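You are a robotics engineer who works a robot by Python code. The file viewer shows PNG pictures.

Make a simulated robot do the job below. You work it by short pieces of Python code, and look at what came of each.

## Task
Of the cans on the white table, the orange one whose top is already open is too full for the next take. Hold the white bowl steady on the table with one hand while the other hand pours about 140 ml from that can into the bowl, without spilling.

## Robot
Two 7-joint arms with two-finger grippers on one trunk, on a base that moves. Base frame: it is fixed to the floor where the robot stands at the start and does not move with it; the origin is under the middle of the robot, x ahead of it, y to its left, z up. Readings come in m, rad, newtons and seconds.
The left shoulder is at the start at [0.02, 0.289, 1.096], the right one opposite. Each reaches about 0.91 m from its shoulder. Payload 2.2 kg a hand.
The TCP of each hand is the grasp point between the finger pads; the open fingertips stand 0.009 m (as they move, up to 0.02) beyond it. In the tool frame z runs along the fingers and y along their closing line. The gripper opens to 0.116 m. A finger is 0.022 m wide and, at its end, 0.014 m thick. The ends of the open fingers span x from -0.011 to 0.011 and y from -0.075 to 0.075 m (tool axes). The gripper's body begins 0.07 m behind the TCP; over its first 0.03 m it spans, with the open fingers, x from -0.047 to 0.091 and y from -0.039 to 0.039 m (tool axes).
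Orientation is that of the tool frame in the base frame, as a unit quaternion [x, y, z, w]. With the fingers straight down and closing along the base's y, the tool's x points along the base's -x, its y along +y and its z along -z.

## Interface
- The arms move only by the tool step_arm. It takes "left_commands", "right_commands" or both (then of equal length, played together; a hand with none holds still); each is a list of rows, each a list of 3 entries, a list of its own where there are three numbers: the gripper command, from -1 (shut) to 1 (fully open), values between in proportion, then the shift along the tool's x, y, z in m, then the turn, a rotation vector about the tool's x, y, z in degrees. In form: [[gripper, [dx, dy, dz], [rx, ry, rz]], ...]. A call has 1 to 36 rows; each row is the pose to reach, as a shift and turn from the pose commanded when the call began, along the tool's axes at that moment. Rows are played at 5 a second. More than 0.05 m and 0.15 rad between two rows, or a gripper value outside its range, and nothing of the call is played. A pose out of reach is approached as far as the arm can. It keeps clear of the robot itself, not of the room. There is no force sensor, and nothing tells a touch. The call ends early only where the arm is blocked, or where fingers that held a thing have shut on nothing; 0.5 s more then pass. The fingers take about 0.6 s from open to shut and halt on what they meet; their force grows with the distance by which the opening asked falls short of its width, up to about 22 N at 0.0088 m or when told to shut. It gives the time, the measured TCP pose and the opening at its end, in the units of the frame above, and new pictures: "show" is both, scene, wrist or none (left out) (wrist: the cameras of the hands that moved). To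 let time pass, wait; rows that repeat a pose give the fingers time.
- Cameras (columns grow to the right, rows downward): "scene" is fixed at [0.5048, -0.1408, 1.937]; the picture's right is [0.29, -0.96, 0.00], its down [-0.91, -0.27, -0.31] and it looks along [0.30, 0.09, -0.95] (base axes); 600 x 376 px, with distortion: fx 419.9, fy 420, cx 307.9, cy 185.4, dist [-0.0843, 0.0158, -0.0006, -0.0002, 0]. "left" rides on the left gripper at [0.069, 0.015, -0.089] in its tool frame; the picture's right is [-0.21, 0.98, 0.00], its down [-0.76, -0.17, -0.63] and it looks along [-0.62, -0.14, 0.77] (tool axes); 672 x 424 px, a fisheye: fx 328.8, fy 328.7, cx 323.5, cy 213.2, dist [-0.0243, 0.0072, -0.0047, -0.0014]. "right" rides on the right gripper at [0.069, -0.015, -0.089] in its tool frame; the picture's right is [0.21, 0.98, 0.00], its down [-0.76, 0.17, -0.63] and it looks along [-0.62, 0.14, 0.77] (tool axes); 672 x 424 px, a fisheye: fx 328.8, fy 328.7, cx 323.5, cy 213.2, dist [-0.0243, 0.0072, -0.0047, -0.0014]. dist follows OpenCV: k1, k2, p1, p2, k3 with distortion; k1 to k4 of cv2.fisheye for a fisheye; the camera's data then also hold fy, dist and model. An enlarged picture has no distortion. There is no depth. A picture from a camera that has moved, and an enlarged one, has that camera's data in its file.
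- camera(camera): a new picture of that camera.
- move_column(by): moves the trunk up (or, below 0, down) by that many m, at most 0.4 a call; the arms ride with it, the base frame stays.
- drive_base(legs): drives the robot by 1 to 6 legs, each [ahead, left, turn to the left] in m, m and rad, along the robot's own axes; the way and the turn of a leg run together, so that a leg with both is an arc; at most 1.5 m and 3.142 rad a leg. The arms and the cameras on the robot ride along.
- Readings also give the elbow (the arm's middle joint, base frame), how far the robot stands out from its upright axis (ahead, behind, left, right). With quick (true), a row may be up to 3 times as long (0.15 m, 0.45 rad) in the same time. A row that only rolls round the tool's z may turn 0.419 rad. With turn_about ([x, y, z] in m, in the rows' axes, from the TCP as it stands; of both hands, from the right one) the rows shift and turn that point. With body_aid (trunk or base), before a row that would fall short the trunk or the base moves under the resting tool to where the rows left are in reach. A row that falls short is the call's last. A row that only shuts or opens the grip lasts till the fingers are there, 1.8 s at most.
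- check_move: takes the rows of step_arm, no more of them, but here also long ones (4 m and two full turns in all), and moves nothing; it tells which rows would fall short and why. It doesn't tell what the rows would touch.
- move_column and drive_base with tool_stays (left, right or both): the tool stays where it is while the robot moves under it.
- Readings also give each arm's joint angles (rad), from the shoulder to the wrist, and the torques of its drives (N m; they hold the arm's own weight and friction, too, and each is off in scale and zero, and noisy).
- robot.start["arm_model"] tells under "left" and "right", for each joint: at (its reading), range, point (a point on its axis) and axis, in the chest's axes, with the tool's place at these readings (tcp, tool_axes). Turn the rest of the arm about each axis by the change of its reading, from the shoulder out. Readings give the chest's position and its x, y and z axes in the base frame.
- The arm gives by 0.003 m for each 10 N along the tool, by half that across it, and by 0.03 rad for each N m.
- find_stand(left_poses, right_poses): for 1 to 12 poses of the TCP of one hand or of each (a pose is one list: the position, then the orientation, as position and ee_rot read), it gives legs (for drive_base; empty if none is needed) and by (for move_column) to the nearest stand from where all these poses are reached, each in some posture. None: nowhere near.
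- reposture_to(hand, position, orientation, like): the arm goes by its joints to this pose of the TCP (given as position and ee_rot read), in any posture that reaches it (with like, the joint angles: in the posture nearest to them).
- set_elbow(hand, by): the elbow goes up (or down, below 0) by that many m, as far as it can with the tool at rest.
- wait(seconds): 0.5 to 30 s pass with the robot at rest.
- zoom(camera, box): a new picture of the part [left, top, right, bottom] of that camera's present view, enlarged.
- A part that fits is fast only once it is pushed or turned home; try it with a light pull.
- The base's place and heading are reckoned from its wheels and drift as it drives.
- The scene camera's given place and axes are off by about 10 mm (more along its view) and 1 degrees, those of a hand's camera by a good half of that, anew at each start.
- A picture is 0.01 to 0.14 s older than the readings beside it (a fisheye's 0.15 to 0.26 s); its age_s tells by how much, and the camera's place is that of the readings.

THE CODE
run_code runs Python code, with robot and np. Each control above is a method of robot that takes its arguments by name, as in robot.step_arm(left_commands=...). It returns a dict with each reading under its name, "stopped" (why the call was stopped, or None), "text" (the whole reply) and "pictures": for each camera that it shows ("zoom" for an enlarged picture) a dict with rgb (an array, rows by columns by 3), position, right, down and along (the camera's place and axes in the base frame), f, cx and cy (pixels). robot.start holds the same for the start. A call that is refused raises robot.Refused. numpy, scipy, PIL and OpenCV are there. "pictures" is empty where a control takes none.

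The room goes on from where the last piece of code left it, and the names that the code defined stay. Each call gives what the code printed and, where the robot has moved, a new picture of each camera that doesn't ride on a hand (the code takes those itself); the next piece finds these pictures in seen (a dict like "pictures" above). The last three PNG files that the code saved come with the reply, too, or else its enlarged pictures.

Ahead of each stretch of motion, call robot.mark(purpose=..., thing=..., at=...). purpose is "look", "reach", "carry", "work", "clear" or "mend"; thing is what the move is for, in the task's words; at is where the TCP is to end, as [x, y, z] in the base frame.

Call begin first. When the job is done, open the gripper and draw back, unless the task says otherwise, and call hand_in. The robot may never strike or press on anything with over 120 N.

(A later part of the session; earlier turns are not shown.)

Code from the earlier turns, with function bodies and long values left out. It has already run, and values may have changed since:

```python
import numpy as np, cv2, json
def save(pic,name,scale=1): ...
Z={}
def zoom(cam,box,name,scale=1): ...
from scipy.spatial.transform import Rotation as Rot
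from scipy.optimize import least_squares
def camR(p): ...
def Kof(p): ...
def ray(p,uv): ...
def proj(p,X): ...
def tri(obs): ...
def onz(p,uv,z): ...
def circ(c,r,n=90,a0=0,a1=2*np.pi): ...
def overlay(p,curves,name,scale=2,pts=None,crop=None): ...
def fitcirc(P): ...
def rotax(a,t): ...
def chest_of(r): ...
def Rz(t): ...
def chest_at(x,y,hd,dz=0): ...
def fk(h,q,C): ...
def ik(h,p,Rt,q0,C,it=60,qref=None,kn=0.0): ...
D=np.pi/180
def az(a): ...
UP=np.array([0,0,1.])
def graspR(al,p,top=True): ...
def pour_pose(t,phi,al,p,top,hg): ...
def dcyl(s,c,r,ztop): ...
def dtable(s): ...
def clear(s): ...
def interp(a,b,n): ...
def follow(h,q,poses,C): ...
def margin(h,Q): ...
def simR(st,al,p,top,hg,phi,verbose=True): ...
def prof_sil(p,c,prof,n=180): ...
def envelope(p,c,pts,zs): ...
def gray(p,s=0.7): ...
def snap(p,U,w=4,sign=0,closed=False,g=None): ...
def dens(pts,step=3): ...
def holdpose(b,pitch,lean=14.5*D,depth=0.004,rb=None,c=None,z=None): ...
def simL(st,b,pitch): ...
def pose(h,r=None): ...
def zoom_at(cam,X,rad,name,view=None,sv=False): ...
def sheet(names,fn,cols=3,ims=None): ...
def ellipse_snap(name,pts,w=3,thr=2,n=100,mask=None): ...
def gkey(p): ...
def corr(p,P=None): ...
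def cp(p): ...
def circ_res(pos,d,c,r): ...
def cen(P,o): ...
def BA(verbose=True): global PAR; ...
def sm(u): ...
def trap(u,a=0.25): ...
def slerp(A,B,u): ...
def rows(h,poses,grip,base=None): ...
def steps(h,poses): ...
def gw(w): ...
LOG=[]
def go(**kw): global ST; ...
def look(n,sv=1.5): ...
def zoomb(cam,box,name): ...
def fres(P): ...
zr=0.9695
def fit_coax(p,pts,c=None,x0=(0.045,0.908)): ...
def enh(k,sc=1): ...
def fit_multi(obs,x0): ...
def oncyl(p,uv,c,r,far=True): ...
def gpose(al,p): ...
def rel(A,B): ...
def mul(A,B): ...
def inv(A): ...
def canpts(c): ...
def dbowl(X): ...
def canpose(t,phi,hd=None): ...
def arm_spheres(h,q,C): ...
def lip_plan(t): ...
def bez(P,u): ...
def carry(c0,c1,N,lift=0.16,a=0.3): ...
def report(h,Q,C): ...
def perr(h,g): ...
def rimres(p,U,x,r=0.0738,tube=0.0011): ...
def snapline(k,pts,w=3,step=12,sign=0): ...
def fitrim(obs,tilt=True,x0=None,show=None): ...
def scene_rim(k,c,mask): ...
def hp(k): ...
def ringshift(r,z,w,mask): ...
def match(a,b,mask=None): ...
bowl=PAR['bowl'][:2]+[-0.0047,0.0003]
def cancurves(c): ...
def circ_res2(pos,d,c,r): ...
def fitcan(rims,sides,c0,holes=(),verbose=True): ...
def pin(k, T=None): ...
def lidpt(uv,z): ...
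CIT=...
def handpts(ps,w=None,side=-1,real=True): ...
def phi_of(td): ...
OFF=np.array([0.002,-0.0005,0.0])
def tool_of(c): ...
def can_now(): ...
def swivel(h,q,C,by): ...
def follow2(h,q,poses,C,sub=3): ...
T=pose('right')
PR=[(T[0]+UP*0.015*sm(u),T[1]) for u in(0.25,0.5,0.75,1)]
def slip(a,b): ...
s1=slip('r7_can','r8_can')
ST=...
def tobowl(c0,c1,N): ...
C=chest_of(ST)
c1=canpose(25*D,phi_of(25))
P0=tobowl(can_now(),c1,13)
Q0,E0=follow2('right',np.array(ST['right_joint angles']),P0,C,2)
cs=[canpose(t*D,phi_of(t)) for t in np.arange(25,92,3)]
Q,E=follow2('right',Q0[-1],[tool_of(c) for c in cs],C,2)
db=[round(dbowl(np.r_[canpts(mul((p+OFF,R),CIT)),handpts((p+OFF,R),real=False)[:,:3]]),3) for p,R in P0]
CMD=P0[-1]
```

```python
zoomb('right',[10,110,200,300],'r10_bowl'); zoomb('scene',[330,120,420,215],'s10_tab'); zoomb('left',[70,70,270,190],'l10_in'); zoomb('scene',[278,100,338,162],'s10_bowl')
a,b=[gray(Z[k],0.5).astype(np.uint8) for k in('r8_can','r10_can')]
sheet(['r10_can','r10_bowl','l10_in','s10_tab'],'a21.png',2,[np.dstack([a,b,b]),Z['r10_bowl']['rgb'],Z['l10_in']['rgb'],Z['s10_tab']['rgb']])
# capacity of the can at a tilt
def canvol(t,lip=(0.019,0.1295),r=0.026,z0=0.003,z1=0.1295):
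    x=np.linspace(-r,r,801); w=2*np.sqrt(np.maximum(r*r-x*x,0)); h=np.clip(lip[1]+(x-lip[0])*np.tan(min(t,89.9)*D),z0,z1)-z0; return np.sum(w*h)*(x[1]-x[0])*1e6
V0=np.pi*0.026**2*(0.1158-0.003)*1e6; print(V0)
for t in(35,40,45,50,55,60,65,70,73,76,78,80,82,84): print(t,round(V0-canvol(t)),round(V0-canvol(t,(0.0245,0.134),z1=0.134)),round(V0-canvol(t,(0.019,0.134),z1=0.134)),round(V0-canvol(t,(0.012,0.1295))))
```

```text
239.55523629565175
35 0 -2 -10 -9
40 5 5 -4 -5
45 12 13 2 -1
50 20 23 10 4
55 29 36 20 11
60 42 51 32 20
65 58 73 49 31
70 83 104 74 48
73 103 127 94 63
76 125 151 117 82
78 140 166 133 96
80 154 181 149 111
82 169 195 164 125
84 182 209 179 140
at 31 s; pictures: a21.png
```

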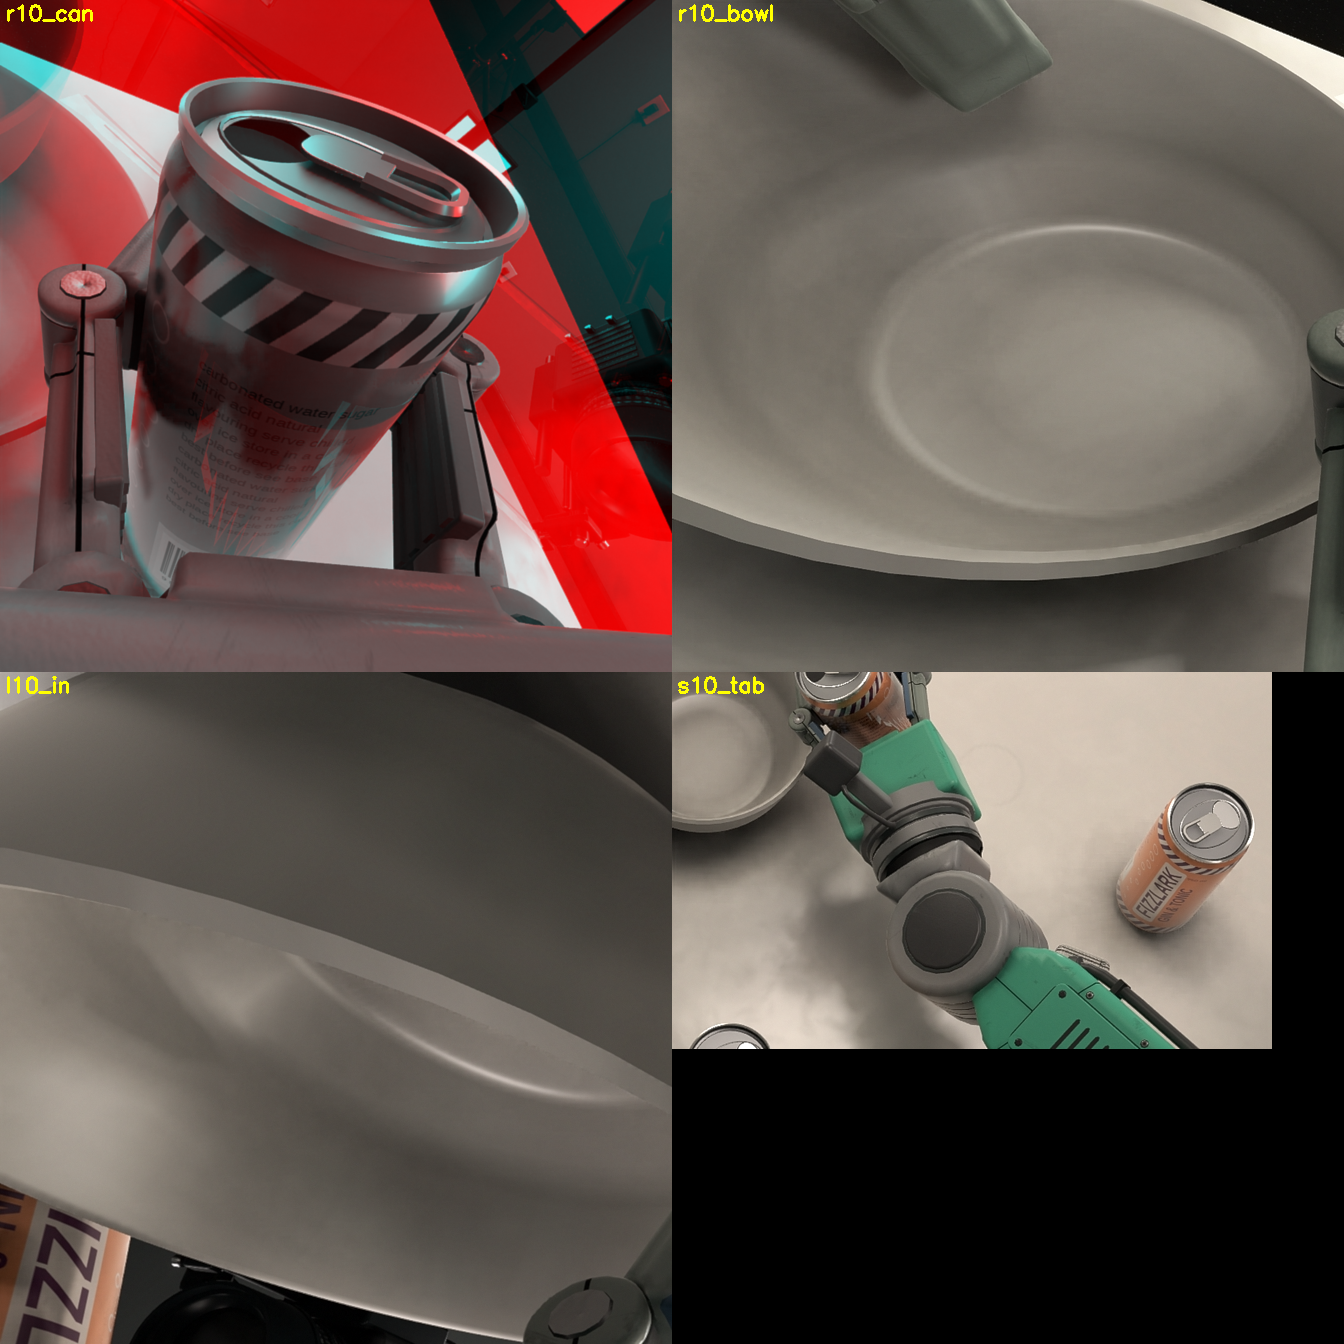

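```python
OFF=np.array([0.001,0.0,0.0])
def tilt_rows(t0,t1,N,hold=0,a=0.2):
    ts=[t0+(t1-t0)*trap(u,a) for u in np.linspace(0,1,N+1)[1:]]+[t1]*hold
    return [tool_of(canpose(t*D,phi_of(t))) for t in ts]
def tilt_now(): return np.arccos(can_now()[1][2,2])/D
P=tilt_rows(25,66,22,1)
base=(0.5*(CMD[0]+pose('right')[0]),slerp(CMD[1],pose('right')[1],0.5))
robot.mark(purpose='work',thing='pour from the open orange can into the white bowl',at=P[-1][0].round(3).tolist())
ST=robot.step_arm(right_commands=rows('right',P,-1,base),show='both'); LOG.append(ST); CMD=P[-1]
zoomb('left',[0,60,270,330],'l11_a'); 
print(ST['text'],perr('right',CMD),tilt_now())
look(11,0); zoomb('scene',[278,100,338,162],'s11_bowl'); zoomb('left',[70,70,270,190],'l11_in')
sheet(['l11_a','l11_in','r11','s11_bowl'],'a22.png',2,[Z['l11_a']['rgb'],Z['l11_in']['rgb'],ST['pictures']['right']['rgb'],Z['s11_bowl']['rgb']])
```

```text
t: 36.5
left_position: [0.9339, 0.0687, 0.9631]
left_ee_rot: [-0.081, 0.961, -0.107, 0.244]
left_width: 0.0044
left_joint angles: [1.997, -0.227, 0.108, 0.953, 0.15, -0.497, 0.234]
left_joint torques: [26.79, 1.4, 0.82, -7.1, -0.14, 0.58, 0.08]
left_elbow: [0.5252, 0.1598, 1.2917]
right_position: [0.9806, -0.0715, 1.0177]
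right_ee_rot: [0.611, 0.575, 0.511, 0.189]
right_width: 0.0357
right_joint angles: [1.974, -0.017, 0.503, 1.199, 0.267, 0.344, 1.323]
right_joint torques: [28.38, 2.25, 4.98, -8.04, -0.53, 1.28, -0.21]
right_elbow: [0.569, -0.3086, 1.2912]
right joints allow a turn about the tool's z of: [3.84, -1.745]
trunk travel left (down, up): [-0.318, 0.172]
robot x, y, heading: [0.1861, -0.0656, 0.066]
stands out: [0.821, 0.31, 0.357, 0.354]
chest position: [0.1947, -0.0667, 1.1742]
chest axes: [[0.9977, 0.068, -0.006], [-0.068, 0.9977, 0.0005], [0.006, -0.0001, 1.0]] (array([-0.    , -0.0006, -0.0011]), array([ 0.07,  0.03, -0.29])) 65.92284912926448
at 37 s; pictures: scene, a22.png
```

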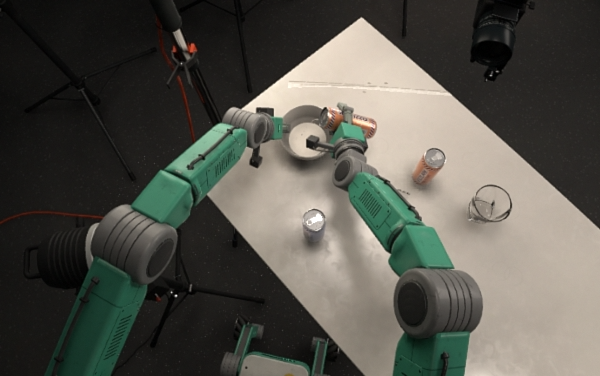

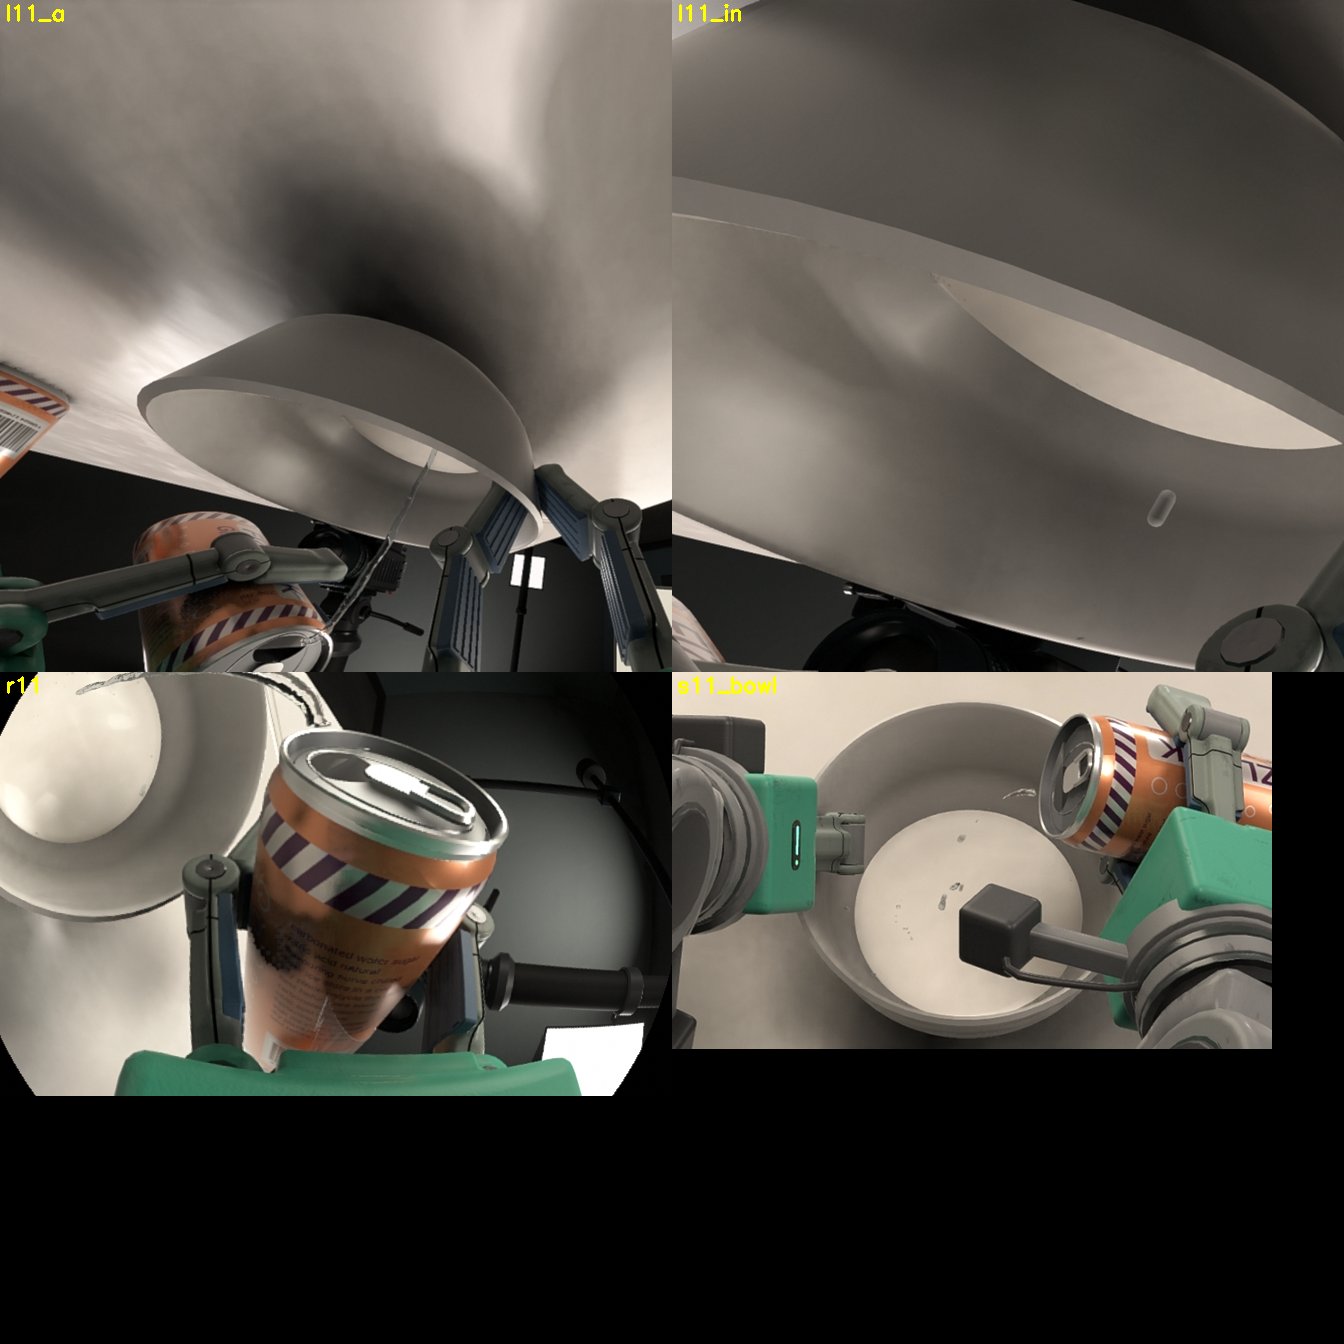

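```python
def liquid(n,x0,show=True):
    zoomb('scene',[278,100,338,162],f's{n}_bowl'); zoomb('left',[70,70,270,190],f'l{n}_in'); zoomb('right',[0,0,200,200],f'r{n}_in')
    ims=[];obs=[]
    for k,w in((f's{n}_bowl',7),(f'l{n}_in',22),(f'r{n}_in',14)):
        p=cp(k); g=np.log(gray(p)+5)*100; U=proj(p,circ([*bowl,x0[1]],x0[0],180)); H,W=g.shape
        sg=np.sign(np.cross(np.r_[U[1]-U[0],0],np.r_[U[45]-U[1],0])[2])
        V,st=snap(p,U,w,sign=-sg,closed=True,g=g); ok=(np.abs(st)>4)&(U[:,0]>w)&(U[:,0]<W-w)&(U[:,1]>w)&(U[:,1]<H-w)
        Y=onz(p,V,zr); ok&=np.linalg.norm(Y[:,:2]-bowl,axis=1)<0.069
        if ok.sum()<6: print(k,'none'); ims.append(p['rgb']); continue
        V=V[ok]; d=ray(p,V)
        if k[0]=='s':
            s=least_squares(lambda x:circ_res(p['position'],d,np.r_[bowl+[0,x[2]],x[1]],x[0])*1e3,[*x0,0],x_scale=0.001,loss='cauchy',f_scale=0.2); x0=s.x[:2]; print(k,'r,z,dy',s.x.round(5).tolist(),(np.abs(s.fun)<0.3).sum(),len(V))
        else:
            s=least_squares(lambda x:circ_res(p['position'],d,np.r_[bowl,x[0]],x0[0])*1e3,[x0[1]],x_scale=0.001,loss='cauchy',f_scale=0.5); print(k,'z',s.x.round(5).tolist(),np.std(s.fun).round(2),len(V))
        ims.append(overlay(p,[],None,1,pts=V)); obs.append((k,V))
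    zoomb('right',[215,40,520,410],f'r{n}_can'); ims.append(Z[f'r{n}_can']['rgb'])
    sheet([f's{n}',f'l{n}',f'r{n}','can'],f'liq{n}.png',2,ims); return x0,obs
m12=liquid(12,(0.0545,0.918)); print(robot.camera(camera='scene').keys())
```

```text
s12_bowl r,z,dy [0.05281, 0.9217, -0.00099] 16 35
l12_in none
r12_in z [0.92843] 1.54 41
dict_keys(['stopped', 'text', 'taken', 'pictures'])
at 38 s; pictures: liq12.png
```

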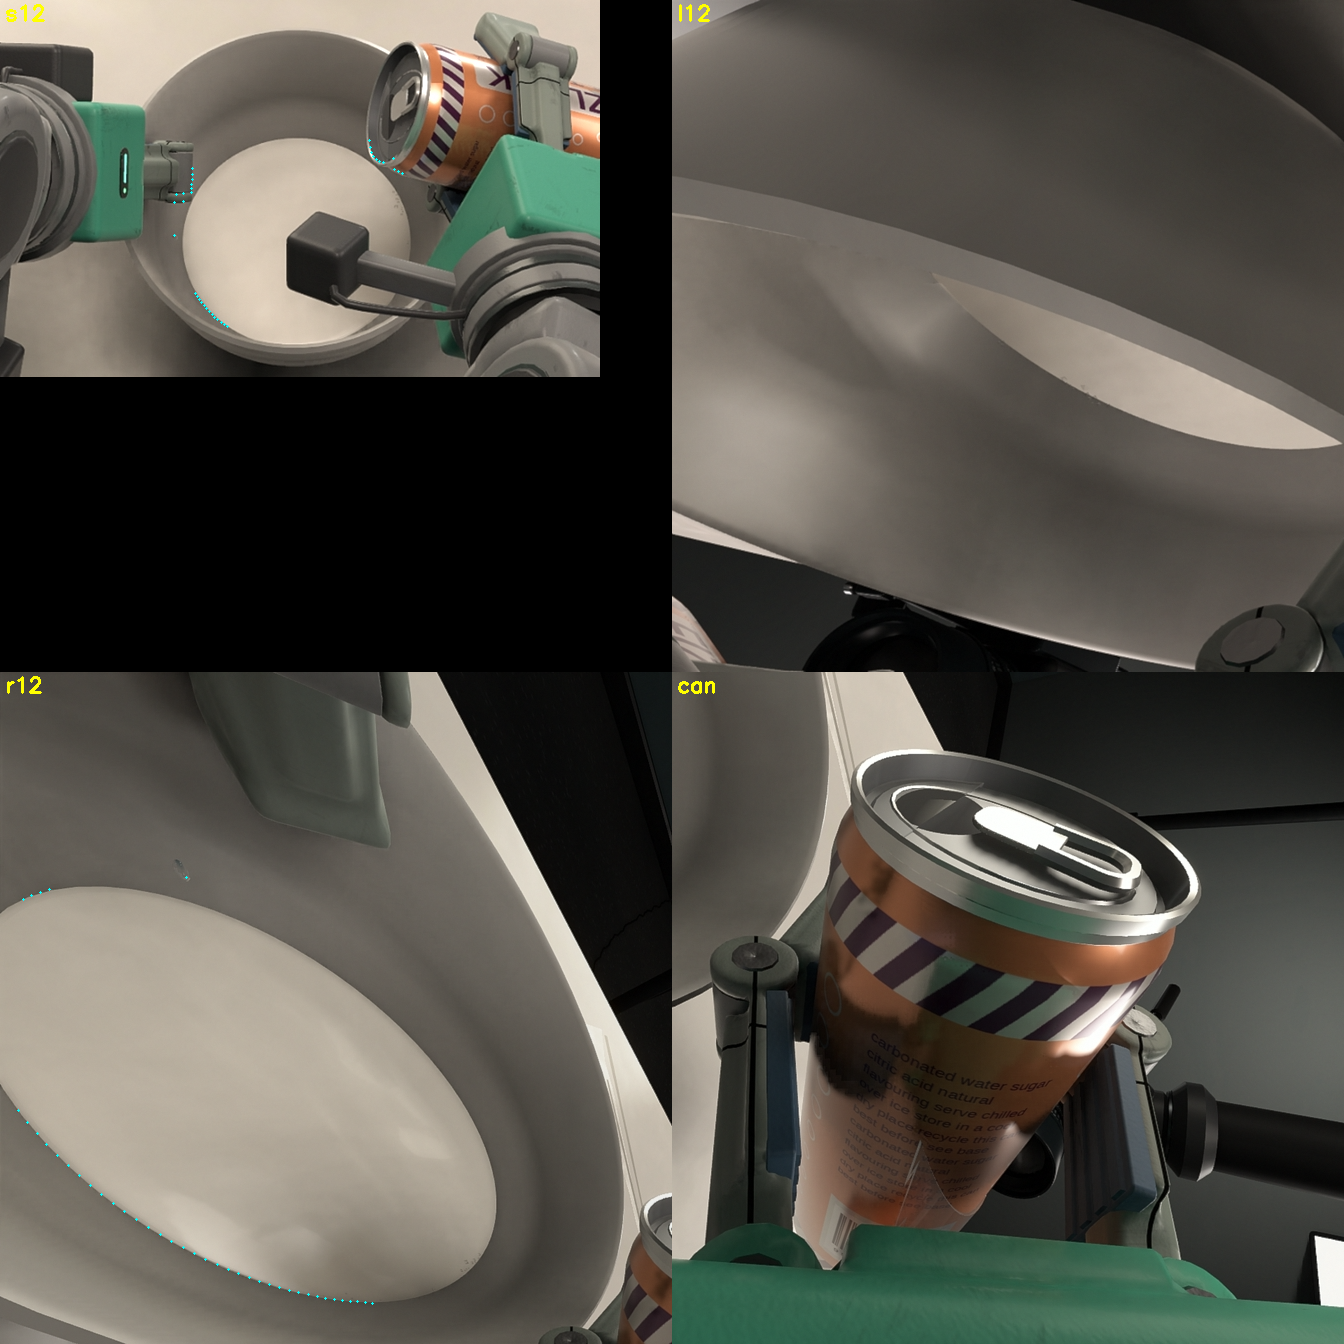

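```python
TLfix=(np.mean([pose('left',r)[0] for r in LOG[2:]],0),Rot.from_matrix([pose('left',r)[1] for r in LOG[2:]]).mean().as_matrix())
def edge(k,x0,w,thr=4,inner=0.069):
    p=cp(k); g=np.log(gray(p)+5)*100; U=proj(p,circ([*bowl,x0[1]],x0[0],180)); H,W=g.shape
    sg=np.sign(np.cross(np.r_[U[1]-U[0],0],np.r_[U[45]-U[1],0])[2])
    V,st=snap(p,U,w,sign=-sg*-1 if False else -sg*SGN,closed=True,g=g); ok=(np.abs(st)>thr)&(U[:,0]>w)&(U[:,0]<W-w)&(U[:,1]>w)&(U[:,1]<H-w)
    ok&=np.linalg.norm(onz(p,V,zr)[:,:2]-bowl,axis=1)<inner
    return p,V[ok]
def liquid(n,x0,take=True):
    if take: zoomb('scene',[278,100,338,162],f's{n}_bowl'); zoomb('left',[70,70,270,190],f'l{n}_in'); zoomb('right',[0,0,200,200],f'r{n}_in'); zoomb('right',[215,40,520,410],f'r{n}_can')
    p,V=edge(f's{n}_bowl',x0,12); d=ray(p,V); ims=[overlay(p,[],None,1,pts=V)]
    s=least_squares(lambda x:circ_res(p['position'],d,np.r_[bowl+[0,x[2]],x[1]],x[0])*1e3,[*x0,0],x_scale=0.001,loss='soft_l1',f_scale=0.1)
    s=least_squares(lambda x:circ_res(p['position'],d,np.r_[bowl+[0,x[2]],x[1]],x[0])*1e3,s.x,x_scale=0.001,loss='cauchy',f_scale=0.1); x0=s.x[:2]; print('scene r,z,dy',s.x.round(5).tolist(),(np.abs(s.fun)<0.3).sum(),len(V))
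    for k,w in((pin(f'l{n}_in',TLfix),16),(pin(f'r{n}_in'),25)):
        p,V=edge(k,x0,w,inner=0.066); ims.append(overlay(p,[],None,1,pts=V))
        if len(V)<5: continue
        d=ray(p,V)
        if k[0]=='l': s=least_squares(lambda x:circ_res(p['position'],d,np.r_[bowl,x[0]],x0[0])*1e3,[x0[1]],x_scale=0.001,loss='cauchy',f_scale=0.5)
        else: s=least_squares(lambda x:circ_res(p['position'],d,np.r_[bowl+x[1:],x[0]],x0[0])*1e3,[x0[1],0,0],x_scale=0.001,loss='cauchy',f_scale=0.5)
        print(k,'z',s.x.round(5).tolist(),np.std(s.fun).round(2),len(V))
    ims.append(Z[f'r{n}_can']['rgb']); sheet([f's{n}',f'l{n}',f'r{n}','can'],f'liq{n}b.png',2,ims); return x0
p=cp('s12_bowl'); x0,_=fit_coax(p,[(183,240),(215,166),(298,138),(380,168),(411,240),(215,316)]); print(x0)
for SGN in(1,-1): print(SGN,len(edge('s12_bowl',x0,5)[1]))
SGN=1 if len((globals().update(SGN=1) or edge('s12_bowl',x0,5))[1])>80 else -1
m12=liquid(12,x0,False)
def incan(k):
    T=Z[k]['tool']; p=cp(pin(k,T)); c=mul(T,CIT); q=dict(p); q['position']=c[1].T@(p['position']-c[0])
    for a in('right','down','along'): q[a]=c[1].T@p[a]
    return q,c
q,c=incan('r12_can'); X=np.r_[onz(q,[(235,160),(312,113)],0.1297),oncyl(q,[(252,470),(268,520),(295,548)],np.zeros(2),0.0267,False)]; print(X,X@c[1][2]/c[1][2,2],c[1][2])
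```

```text
[0.0503 0.9164]
1 136
-1 14
scene r,z,dy [0.05006, 0.91574, 0.00047] 127 132
l12_inp z [0.91291] 0.31 35
r12_inp z [0.91272, -0.00042, 0.00104] 0.03 157
[[ 0.0121  0.0106  0.1297]
 [ 0.0124 -0.0242  0.1297]
 [-0.0076  0.0256  0.0904]
 [-0.0136  0.023   0.0749]
 [-0.0221  0.015   0.0558]] [0.1026 0.102  0.1073 0.1053 0.1052] [-0.913   0.0003  0.408 ]
at 38 s; pictures: liq12b.png
```

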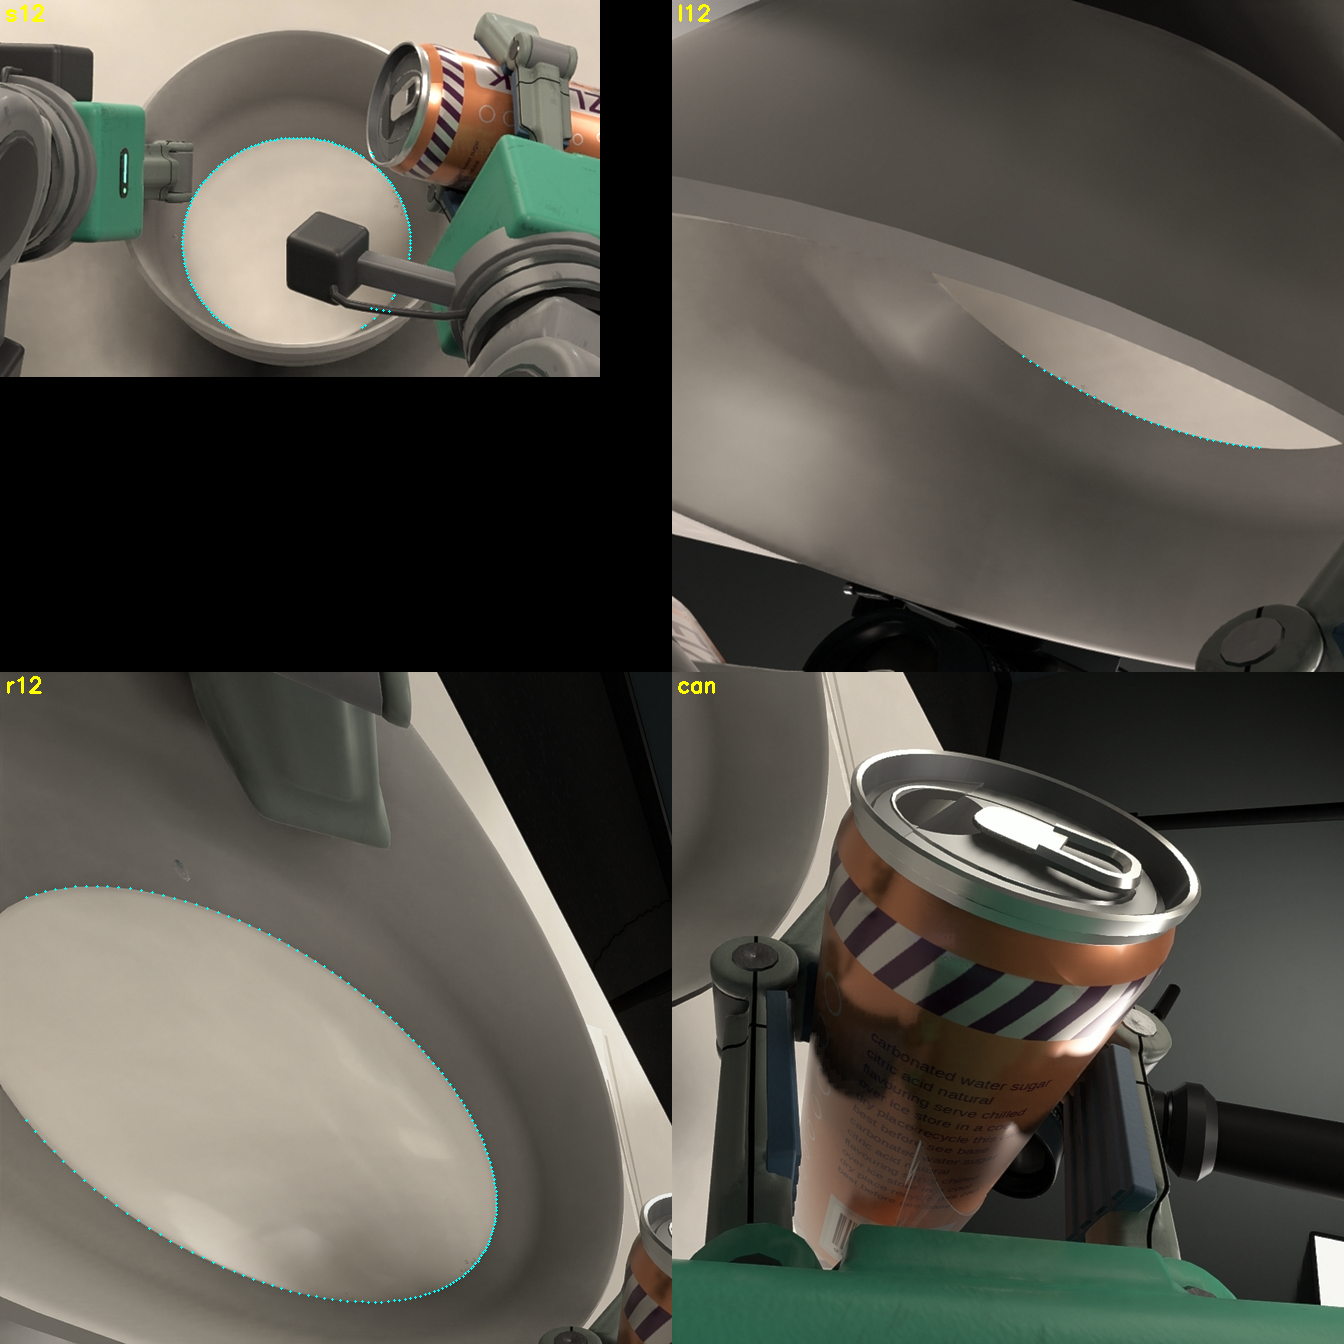

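```python
import time
P=tilt_rows(66,79,15,1)
robot.mark(purpose='work',thing='pour from the open orange can into the white bowl',at=P[-1][0].round(3).tolist())
ST=robot.step_arm(right_commands=rows('right',P,-1,CMD)); LOG.append(ST); CMD=P[-1]
zoomb('scene',[278,100,338,162],'s13a'); zoomb('left',[0,60,270,330],'l13_a'); zoomb('scene',[278,100,338,162],'s13b')
print(ST['t'],ST['stopped'],ST['right_width'],ST['left_width'],ST['right_joint angles'],ST['right_joint torques'],perr('right',CMD),tilt_now())
time.sleep(2.3); zoomb('scene',[278,100,338,162],'s13c')
sheet(['s13a','s13b','s13c','l13_a'],'a23.png',2)
m13=liquid(13,(0.0555,0.923))
```

```text
41.7 None 0.0357 0.0044 [2.033, -0.159, 0.311, 1.189, 0.389, 0.312, 1.232] [28.03, 3.03, 1.81, -8.22, -0.23, 1.52, -0.21] (array([-0.0003, -0.0013,  0.0003]), array([-0.19,  0.02,  0.05])) 79.17900368464801
scene r,z,dy [0.05698, 0.92516, 0.00059] 92 124
l13_inp z [0.92211] 0.39 52
r13_inp z [0.92244, 0.0003, 0.00117] 0.3 112
at 45 s; pictures: scene, a23.png, liq13b.png
```

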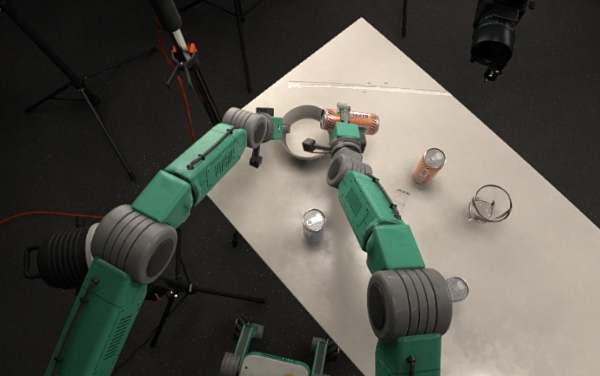

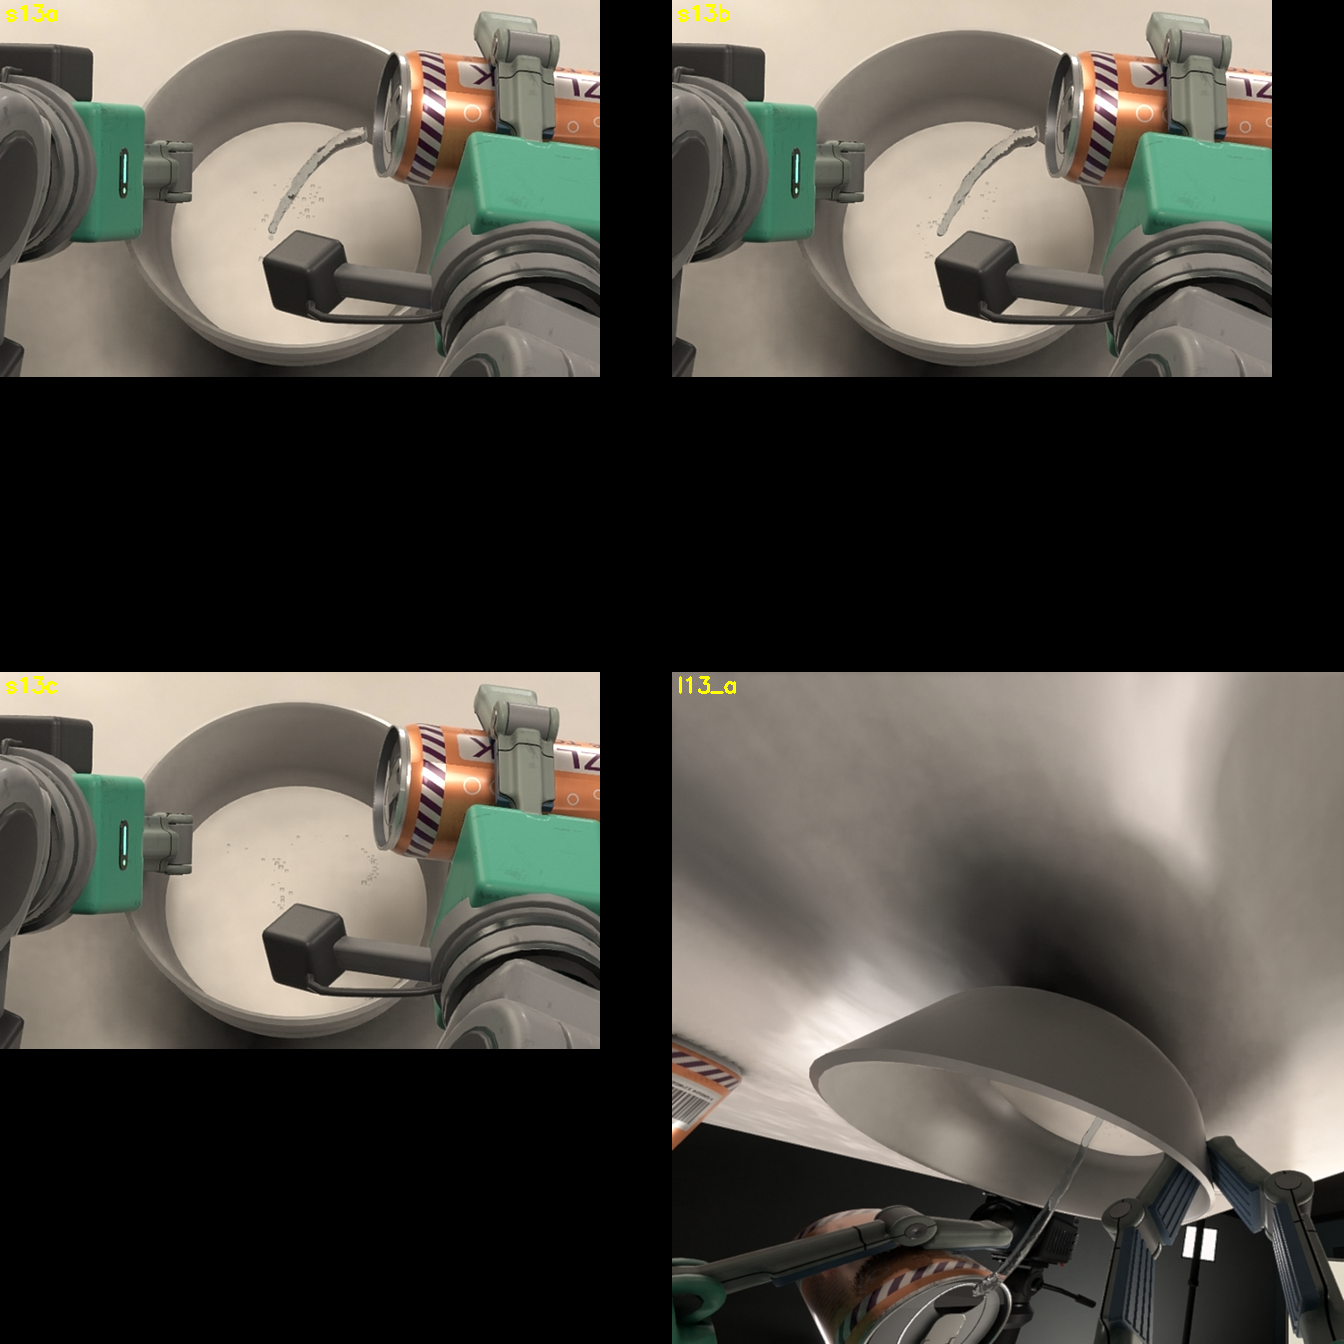

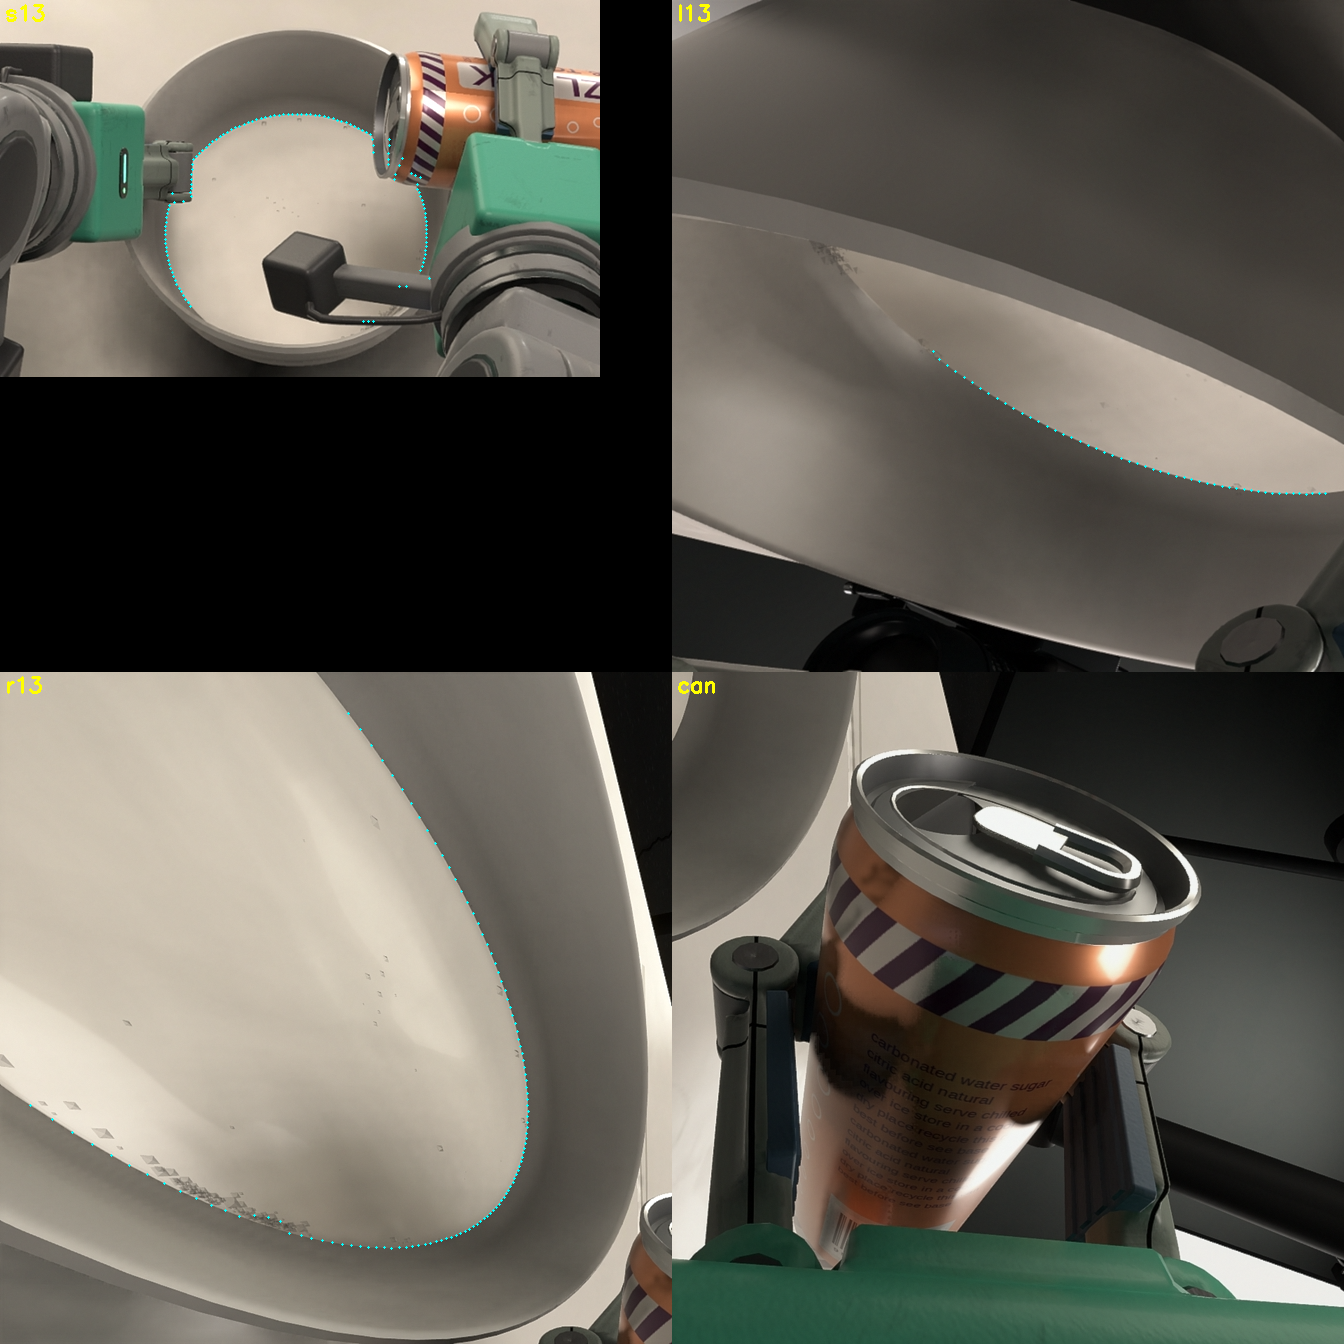

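```python
zoomb('right',[280,55,400,140],'r13_lid')
q,c=incan('r13_can'); X=onz(q,[(222,153),(303,112)],0.1297); print(X)
q,c=incan('r13_can'); print('hole in can frame',onz(q,[(222,135),(265,140),(300,145)],0.1295))
def cv(t,lip,r,z0,z1,neck=True):
    z=np.linspace(z0,z1,1500); rr=np.interp(z,[0,0.125,0.131,0.14],[r,r,r-0.0025*neck,r-0.0025*neck]); d=np.clip((lip[0]+(z-lip[1])/np.tan(t*D))/rr,-1,1)
    return np.sum(rr**2*(np.arccos(d)-d*np.sqrt(1-d*d)))*(z[1]-z[0])*1e6
for r in(0.026,0.0266):
  for z0 in(0.001,0.008):
    for z1 in(0.1295,0.134):
      for dx in(0,0.0015):
        V0=np.pi*r*r*(0.1156-z0)*1e6; a=V0-cv(65.9,(0.012+dx,0.1297),r,z0,z1); b=V0-cv(79.1,(X[:,0].mean()+dx,0.1297),r,z0,z1); c_=V0-cv(82.1,(X[:,0].mean()+dx+0.0003,0.1297),r,z0,z1)
        print(r,z0,z1,dx,'V0 %.0f first %.1f second %.1f diff %.1f per deg %.1f'%(V0,a,b,b-a,(c_-b)/3))
# floor circle seen from above by the right camera, against the same camera's view of the rim
p=cp(pin('r10_bowl')); d=ray(p,[(205,370),(235,290),(310,242),(420,227),(520,248),(600,310),(628,385),(590,470),(500,510),(400,508),(300,475),(230,425)])
for r in(0.045,0.0457,0.0465):
    s=least_squares(lambda x:circ_res(p['position'],d,np.r_[bowl+x[1:],x[0]],r)*1e3,[0.91,0,0],x_scale=0.001); print(r,s.x,np.std(s.fun))
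save(Z['r13_lid'],'lid13.png')
```

```text
[[ 0.0144  0.0101  0.1297]
 [ 0.0138 -0.0227  0.1297]]
hole in can frame [[ 0.0179  0.0034  0.1295]
 [ 0.0127 -0.0014  0.1295]
 [ 0.008  -0.0051  0.1295]]
0.026 0.001 0.1295 0 V0 243 first 33.2 second 117.8 diff 84.6 per deg 8.2
0.026 0.001 0.1295 0.0015 V0 243 first 38.8 second 127.4 diff 88.5 per deg 8.2
0.026 0.001 0.134 0 V0 243 first 31.8 second 116.7 diff 84.9 per deg 8.2
0.026 0.001 0.134 0.0015 V0 243 first 37.8 second 126.5 diff 88.8 per deg 8.2
0.026 0.008 0.1295 0 V0 229 first 33.2 second 113.9 diff 80.7 per deg 7.4
0.026 0.008 0.1295 0.0015 V0 229 first 38.8 second 123.0 diff 84.1 per deg 7.4
0.026 0.008 0.134 0 V0 229 first 31.8 second 112.9 diff 81.0 per deg 7.4
0.026 0.008 0.134 0.0015 V0 229 first 37.8 second 122.2 diff 84.4 per deg 7.4
0.0266 0.001 0.1295 0 V0 255 first 35.2 second 123.1 diff 87.9 per deg 8.4
0.0266 0.001 0.1295 0.0015 V0 255 first 41.1 second 132.9 diff 91.8 per deg 8.4
0.0266 0.001 0.134 0 V0 255 first 33.7 second 121.9 diff 88.2 per deg 8.4
0.0266 0.001 0.134 0.0015 V0 255 first 39.9 second 131.9 diff 92.1 per deg 8.4
0.0266 0.008 0.1295 0 V0 239 first 35.2 second 118.9 diff 83.8 per deg 7.6
0.0266 0.008 0.1295 0.0015 V0 239 first 41.1 second 128.2 diff 87.2 per deg 7.5
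0.0266 0.008 0.134 0 V0 239 first 33.7 second 117.7 diff 84.0 per deg 7.6
0.0266 0.008 0.134 0.0015 V0 239 first 39.9 second 127.3 diff 87.4 per deg 7.5
0.045 [ 0.9122 -0.0012 -0.002 ] 1.4698740866031037
0.0457 [ 0.9095 -0.0003 -0.0006] 1.4927387943945813
0.0465 [0.9064 0.0006 0.0009] 1.5188698946709813
at 45 s; pictures: lid13.png
```

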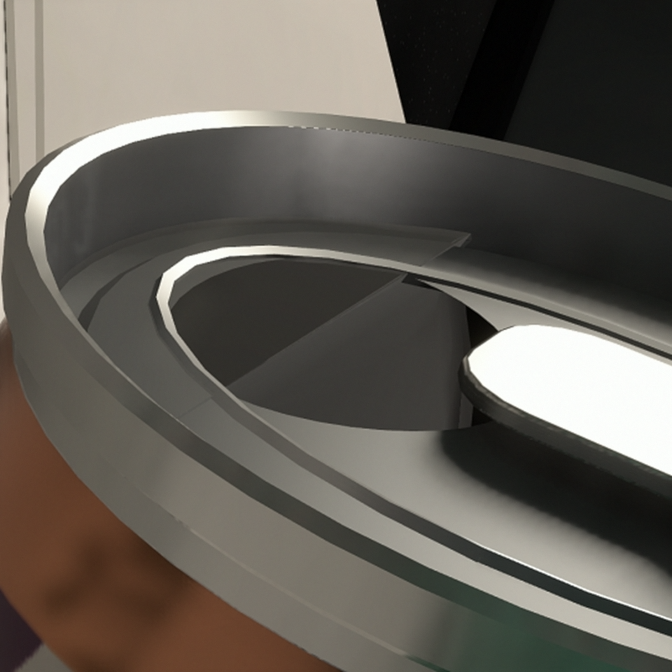

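```python
P=tilt_rows(79,81.3,4,0)
robot.mark(purpose='work',thing='pour from the open orange can into the white bowl',at=P[-1][0].round(3).tolist())
ST=robot.step_arm(right_commands=rows('right',P,-1,CMD)); LOG.append(ST); CMD=P[-1]
zoomb('scene',[278,100,338,162],'s14a')
print(ST['t'],ST['stopped'],ST['right_width'],ST['left_width'],ST['right_joint angles'],perr('right',CMD),tilt_now())
time.sleep(2.0); zoomb('scene',[278,100,338,162],'s14c')
sheet(['s14a','s14c'],'a24.png',2)
m14=liquid(14,(0.0582,0.9268))
def dV(r0,r1,sl=0.744): return np.pi/(3*sl)*(r1**3-r0**3)*1e6
print(dV(m12[0],m13[0]),dV(m13[0],m14[0]))
```

```text
45.9 None 0.0357 0.0044 [2.037, -0.187, 0.278, 1.18, 0.414, 0.307, 1.218] (array([-0.0003,  0.0004,  0.0006]), array([ 0.16,  0.04, -0.02])) 81.13875976341967
scene r,z,dy [0.05666, 0.92565, 0.00061] 90 120
l14_inp z [0.92272] 0.41 52
r14_inp z [0.92392, -0.00048, 0.00206] 0.29 110
83.83669132148374 -4.322310283658428
at 47 s; pictures: scene, a24.png, liq14b.png
```

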